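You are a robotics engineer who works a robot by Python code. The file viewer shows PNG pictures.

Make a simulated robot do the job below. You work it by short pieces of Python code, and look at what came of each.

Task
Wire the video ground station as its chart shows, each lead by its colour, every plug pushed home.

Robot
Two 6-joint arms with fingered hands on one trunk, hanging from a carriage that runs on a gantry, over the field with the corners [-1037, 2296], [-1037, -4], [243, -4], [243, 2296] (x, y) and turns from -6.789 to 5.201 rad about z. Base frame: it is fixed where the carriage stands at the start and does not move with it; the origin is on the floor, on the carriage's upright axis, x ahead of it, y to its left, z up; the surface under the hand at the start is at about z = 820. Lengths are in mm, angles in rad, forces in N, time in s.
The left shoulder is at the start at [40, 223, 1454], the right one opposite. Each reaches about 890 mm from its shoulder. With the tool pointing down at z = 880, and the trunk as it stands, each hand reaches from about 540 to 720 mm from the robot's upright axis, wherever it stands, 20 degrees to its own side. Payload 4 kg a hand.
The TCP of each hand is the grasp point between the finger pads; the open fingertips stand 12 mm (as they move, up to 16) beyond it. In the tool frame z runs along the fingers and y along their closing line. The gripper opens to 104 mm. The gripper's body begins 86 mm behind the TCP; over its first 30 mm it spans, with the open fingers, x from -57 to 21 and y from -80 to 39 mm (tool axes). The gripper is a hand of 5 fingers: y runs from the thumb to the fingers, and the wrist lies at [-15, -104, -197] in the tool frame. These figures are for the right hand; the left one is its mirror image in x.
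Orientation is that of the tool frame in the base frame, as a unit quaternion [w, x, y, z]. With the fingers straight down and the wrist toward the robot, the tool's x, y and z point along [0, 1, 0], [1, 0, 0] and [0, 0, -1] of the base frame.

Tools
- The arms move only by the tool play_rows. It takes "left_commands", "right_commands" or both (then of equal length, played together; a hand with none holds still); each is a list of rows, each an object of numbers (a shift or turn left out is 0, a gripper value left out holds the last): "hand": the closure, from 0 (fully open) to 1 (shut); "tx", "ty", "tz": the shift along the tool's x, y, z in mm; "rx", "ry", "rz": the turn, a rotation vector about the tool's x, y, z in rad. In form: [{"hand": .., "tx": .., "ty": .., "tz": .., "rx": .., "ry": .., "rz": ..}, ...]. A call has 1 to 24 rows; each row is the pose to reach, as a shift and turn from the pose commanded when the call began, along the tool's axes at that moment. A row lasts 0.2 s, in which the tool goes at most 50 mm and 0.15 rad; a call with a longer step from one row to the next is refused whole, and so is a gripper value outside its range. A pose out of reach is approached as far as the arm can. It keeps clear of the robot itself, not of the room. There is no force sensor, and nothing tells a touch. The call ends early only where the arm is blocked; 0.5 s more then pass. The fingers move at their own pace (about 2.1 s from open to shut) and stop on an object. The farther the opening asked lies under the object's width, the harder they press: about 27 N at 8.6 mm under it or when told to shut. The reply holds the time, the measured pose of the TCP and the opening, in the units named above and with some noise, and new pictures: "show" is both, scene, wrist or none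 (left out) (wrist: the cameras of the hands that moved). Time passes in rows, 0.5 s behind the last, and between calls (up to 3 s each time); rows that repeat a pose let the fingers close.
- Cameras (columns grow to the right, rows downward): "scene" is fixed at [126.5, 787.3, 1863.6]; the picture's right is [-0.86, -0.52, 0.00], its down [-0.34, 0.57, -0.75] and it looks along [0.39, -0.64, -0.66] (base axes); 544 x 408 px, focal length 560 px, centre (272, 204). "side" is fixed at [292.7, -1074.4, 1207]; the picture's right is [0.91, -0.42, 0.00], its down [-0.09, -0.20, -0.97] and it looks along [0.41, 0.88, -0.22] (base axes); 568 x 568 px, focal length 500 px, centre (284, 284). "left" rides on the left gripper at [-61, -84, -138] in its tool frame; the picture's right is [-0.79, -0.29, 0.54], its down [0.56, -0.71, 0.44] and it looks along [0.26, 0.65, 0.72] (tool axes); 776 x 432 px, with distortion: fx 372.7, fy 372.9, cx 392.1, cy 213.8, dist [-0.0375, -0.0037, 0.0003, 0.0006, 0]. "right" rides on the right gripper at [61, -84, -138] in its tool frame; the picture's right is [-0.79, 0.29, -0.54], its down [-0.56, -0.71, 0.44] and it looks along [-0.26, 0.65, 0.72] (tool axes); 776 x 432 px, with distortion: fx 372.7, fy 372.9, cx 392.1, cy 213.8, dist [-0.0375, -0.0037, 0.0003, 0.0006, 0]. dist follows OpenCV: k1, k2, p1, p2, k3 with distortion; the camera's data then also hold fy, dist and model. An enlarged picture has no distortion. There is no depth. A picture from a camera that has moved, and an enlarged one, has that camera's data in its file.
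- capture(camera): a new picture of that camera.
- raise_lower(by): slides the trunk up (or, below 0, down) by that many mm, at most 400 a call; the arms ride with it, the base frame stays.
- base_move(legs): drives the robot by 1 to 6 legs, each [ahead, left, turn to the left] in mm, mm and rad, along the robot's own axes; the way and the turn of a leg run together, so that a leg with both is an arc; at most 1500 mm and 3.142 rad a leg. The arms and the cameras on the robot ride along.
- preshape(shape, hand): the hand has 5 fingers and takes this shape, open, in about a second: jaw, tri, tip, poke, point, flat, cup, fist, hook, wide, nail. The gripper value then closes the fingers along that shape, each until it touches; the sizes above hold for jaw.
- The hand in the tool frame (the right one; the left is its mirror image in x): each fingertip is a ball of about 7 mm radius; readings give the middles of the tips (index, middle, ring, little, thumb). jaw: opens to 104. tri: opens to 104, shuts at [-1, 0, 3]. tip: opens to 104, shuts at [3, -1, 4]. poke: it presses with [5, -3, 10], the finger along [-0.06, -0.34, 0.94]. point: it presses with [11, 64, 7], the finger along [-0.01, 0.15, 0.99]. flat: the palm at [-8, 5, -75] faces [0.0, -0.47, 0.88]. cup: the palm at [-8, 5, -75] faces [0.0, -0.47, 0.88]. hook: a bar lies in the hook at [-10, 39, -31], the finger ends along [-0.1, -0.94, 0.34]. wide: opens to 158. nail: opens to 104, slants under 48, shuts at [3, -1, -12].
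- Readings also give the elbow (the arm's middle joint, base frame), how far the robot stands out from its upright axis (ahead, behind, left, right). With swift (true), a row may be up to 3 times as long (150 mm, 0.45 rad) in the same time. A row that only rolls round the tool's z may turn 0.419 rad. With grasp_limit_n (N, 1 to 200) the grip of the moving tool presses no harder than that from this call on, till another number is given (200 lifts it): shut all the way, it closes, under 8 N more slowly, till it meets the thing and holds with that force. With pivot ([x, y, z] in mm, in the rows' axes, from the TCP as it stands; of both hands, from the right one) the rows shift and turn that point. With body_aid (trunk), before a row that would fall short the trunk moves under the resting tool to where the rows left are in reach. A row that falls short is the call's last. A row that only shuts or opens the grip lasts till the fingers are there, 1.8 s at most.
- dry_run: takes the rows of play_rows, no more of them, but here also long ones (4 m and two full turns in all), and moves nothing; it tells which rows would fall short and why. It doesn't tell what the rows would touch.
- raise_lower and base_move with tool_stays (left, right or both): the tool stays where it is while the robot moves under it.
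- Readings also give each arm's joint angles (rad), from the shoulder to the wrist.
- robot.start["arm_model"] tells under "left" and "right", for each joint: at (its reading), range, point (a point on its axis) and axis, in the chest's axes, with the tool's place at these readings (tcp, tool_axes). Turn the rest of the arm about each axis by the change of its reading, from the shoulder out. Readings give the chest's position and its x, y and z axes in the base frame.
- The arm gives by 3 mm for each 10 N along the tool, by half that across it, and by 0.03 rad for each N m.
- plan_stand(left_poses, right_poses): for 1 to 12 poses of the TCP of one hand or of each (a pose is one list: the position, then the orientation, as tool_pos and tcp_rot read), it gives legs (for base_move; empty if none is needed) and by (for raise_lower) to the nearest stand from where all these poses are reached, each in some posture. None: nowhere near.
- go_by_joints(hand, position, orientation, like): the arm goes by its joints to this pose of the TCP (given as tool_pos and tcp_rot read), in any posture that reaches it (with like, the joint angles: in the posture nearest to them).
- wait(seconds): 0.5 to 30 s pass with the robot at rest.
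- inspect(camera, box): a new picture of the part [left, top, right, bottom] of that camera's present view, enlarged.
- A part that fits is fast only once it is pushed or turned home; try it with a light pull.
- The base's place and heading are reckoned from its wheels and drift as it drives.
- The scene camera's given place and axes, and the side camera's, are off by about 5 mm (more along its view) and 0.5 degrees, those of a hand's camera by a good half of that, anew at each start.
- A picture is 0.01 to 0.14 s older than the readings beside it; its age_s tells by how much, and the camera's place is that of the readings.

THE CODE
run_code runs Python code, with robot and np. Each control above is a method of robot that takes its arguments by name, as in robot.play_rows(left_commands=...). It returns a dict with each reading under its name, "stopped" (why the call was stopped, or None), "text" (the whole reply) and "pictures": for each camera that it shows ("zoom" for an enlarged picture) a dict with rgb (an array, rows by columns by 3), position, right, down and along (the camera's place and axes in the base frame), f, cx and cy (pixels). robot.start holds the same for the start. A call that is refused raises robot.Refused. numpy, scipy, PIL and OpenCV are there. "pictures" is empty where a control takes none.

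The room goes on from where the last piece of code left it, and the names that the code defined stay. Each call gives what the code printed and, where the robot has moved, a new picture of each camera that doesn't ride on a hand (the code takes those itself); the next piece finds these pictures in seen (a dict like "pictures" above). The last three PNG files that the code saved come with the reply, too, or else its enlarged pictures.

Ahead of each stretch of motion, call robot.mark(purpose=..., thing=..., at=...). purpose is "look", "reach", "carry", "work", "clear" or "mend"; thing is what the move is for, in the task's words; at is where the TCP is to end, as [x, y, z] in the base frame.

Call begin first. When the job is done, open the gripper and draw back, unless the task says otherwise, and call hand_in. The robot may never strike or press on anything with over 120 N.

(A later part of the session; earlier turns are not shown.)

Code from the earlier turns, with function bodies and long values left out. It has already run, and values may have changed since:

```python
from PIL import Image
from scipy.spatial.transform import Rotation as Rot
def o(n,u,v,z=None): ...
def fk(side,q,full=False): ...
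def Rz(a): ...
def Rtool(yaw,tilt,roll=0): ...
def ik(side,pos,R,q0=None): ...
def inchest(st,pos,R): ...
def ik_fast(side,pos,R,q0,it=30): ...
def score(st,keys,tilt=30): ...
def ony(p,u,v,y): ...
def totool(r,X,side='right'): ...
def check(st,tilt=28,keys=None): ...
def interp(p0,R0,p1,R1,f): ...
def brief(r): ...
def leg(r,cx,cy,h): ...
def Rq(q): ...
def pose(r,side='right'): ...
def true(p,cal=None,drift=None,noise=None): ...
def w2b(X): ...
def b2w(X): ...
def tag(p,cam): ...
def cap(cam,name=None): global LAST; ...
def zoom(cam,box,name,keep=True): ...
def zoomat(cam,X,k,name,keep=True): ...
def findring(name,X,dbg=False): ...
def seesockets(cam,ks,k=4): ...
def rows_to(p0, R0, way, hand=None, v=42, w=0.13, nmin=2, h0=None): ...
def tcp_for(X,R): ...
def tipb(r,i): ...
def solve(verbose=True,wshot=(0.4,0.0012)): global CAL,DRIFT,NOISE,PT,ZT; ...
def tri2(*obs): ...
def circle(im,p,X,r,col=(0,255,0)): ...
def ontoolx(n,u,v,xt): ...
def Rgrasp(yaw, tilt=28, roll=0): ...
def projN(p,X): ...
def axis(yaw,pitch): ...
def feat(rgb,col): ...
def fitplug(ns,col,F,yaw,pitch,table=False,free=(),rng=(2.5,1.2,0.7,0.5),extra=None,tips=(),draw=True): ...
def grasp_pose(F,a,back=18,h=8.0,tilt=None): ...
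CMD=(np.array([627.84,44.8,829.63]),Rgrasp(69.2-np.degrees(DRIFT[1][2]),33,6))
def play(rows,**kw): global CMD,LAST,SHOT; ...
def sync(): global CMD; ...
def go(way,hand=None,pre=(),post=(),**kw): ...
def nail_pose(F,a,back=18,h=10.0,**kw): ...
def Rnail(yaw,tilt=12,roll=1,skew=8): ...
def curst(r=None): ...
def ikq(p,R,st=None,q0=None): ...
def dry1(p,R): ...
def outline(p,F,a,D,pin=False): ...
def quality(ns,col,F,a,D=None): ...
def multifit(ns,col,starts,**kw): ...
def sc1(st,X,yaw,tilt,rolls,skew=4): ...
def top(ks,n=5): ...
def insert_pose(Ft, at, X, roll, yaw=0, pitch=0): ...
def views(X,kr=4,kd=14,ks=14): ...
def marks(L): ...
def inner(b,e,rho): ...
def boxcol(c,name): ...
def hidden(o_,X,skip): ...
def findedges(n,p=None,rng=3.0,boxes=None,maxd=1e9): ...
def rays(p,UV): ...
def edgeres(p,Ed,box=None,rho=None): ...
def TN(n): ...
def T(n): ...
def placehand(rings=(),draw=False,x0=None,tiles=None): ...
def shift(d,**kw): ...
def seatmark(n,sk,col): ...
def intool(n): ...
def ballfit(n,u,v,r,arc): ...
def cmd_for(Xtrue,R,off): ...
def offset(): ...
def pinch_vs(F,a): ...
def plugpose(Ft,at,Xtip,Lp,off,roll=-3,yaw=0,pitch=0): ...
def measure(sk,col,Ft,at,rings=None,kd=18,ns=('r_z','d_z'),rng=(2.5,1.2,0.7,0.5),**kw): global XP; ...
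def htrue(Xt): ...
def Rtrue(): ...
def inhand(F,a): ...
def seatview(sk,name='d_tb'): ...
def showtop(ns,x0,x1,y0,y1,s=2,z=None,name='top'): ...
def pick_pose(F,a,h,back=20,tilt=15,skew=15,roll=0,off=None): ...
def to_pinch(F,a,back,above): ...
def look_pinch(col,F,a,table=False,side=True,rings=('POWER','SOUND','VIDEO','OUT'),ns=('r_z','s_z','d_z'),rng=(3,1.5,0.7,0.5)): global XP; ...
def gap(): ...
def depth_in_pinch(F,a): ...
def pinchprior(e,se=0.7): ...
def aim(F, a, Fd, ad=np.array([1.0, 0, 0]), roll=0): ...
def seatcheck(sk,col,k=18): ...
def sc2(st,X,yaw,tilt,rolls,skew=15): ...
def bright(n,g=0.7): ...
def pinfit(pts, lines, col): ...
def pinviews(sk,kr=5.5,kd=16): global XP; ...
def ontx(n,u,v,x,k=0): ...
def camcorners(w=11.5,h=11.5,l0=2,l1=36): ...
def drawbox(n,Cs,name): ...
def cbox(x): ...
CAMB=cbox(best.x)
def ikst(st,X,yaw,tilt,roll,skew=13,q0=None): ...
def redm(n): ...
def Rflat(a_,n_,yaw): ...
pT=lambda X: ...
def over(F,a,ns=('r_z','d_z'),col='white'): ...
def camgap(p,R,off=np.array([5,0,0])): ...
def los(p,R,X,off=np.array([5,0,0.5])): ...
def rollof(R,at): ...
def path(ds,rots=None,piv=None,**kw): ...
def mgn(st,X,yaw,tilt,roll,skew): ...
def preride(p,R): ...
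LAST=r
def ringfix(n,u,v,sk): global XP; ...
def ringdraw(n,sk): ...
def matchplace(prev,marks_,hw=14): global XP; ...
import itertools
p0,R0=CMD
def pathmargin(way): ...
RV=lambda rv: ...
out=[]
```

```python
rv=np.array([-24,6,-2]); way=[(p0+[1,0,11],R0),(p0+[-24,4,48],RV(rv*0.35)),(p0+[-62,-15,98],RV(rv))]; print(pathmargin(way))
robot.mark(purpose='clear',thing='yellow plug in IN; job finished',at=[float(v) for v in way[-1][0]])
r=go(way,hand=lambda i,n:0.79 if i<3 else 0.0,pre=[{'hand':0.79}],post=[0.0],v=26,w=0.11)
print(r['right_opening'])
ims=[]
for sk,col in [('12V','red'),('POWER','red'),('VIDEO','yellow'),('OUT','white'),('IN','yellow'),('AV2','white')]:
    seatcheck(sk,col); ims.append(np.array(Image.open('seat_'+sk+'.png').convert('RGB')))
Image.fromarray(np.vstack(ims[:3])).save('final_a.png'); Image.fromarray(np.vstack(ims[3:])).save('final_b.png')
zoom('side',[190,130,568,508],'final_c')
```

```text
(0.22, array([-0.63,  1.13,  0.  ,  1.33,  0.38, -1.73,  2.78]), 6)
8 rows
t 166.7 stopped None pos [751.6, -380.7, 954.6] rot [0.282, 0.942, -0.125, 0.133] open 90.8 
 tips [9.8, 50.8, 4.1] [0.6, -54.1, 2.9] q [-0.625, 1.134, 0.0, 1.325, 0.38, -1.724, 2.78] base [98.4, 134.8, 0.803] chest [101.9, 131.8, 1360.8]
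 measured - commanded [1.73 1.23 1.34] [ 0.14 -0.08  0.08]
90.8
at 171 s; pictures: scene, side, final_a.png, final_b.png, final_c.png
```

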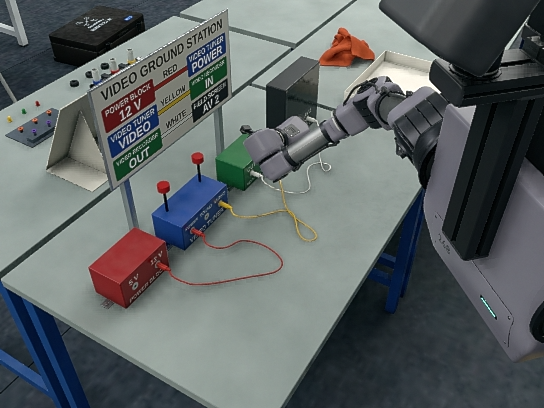

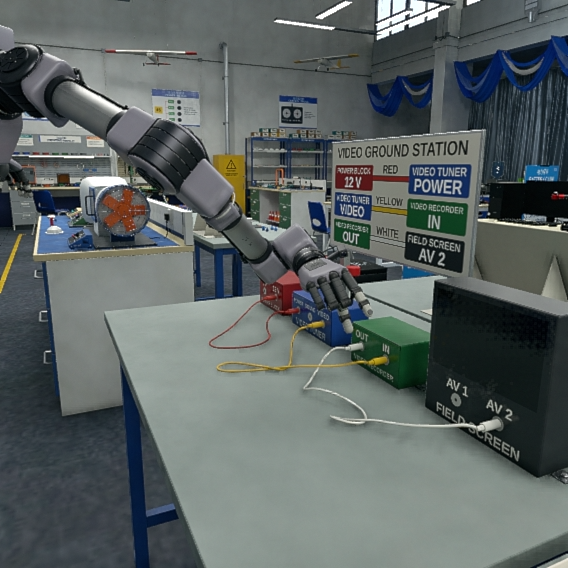

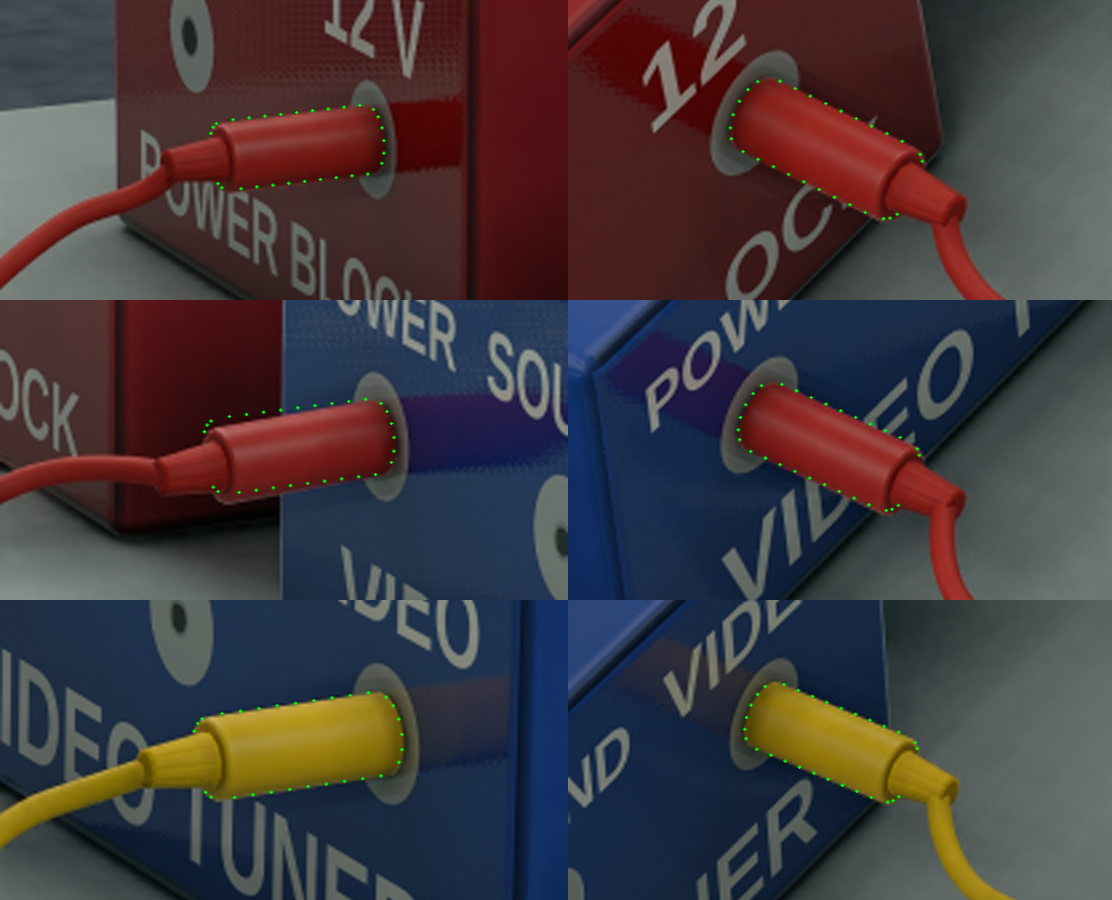

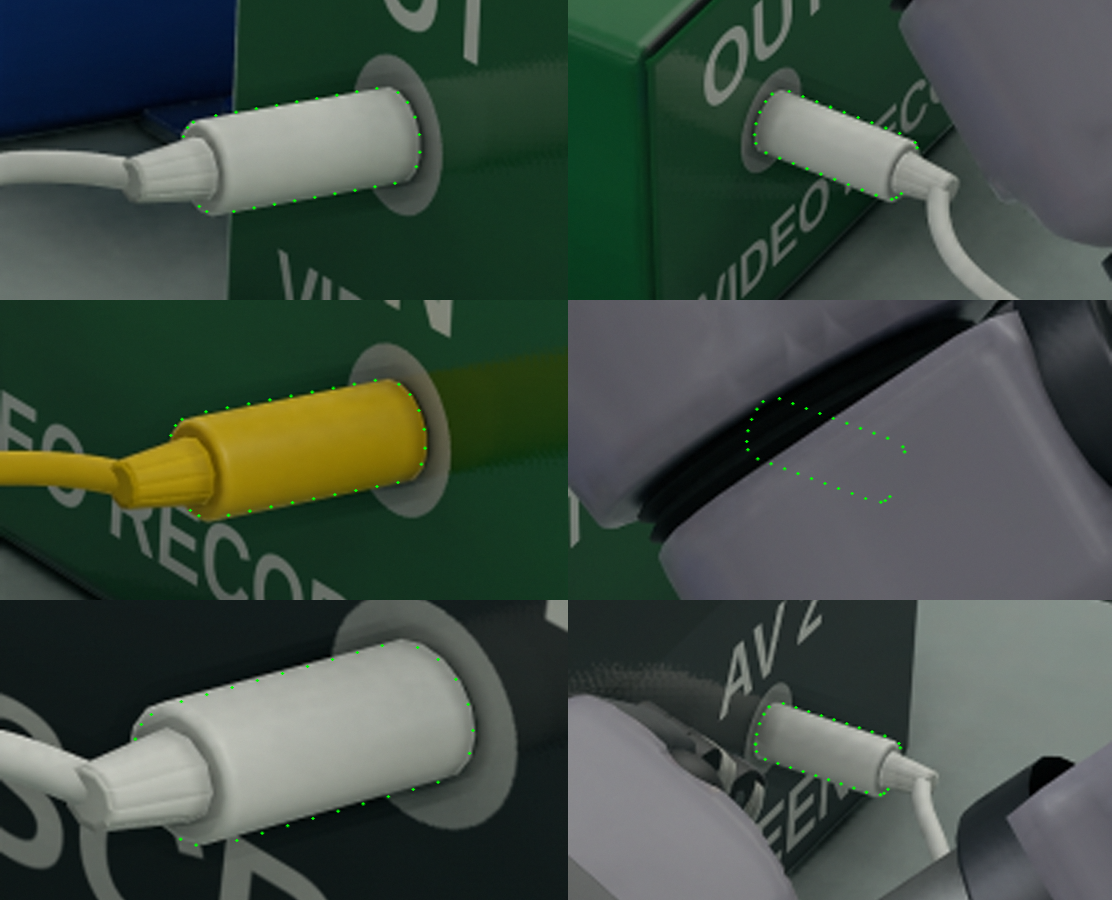

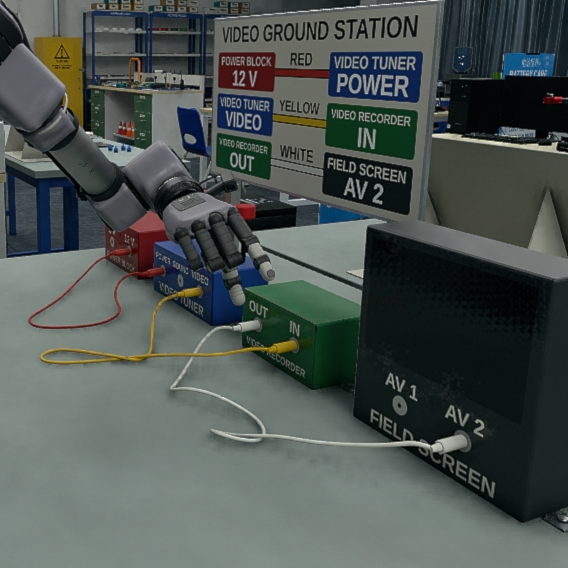

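Request:
hand_in()

```text
Handed in.
```

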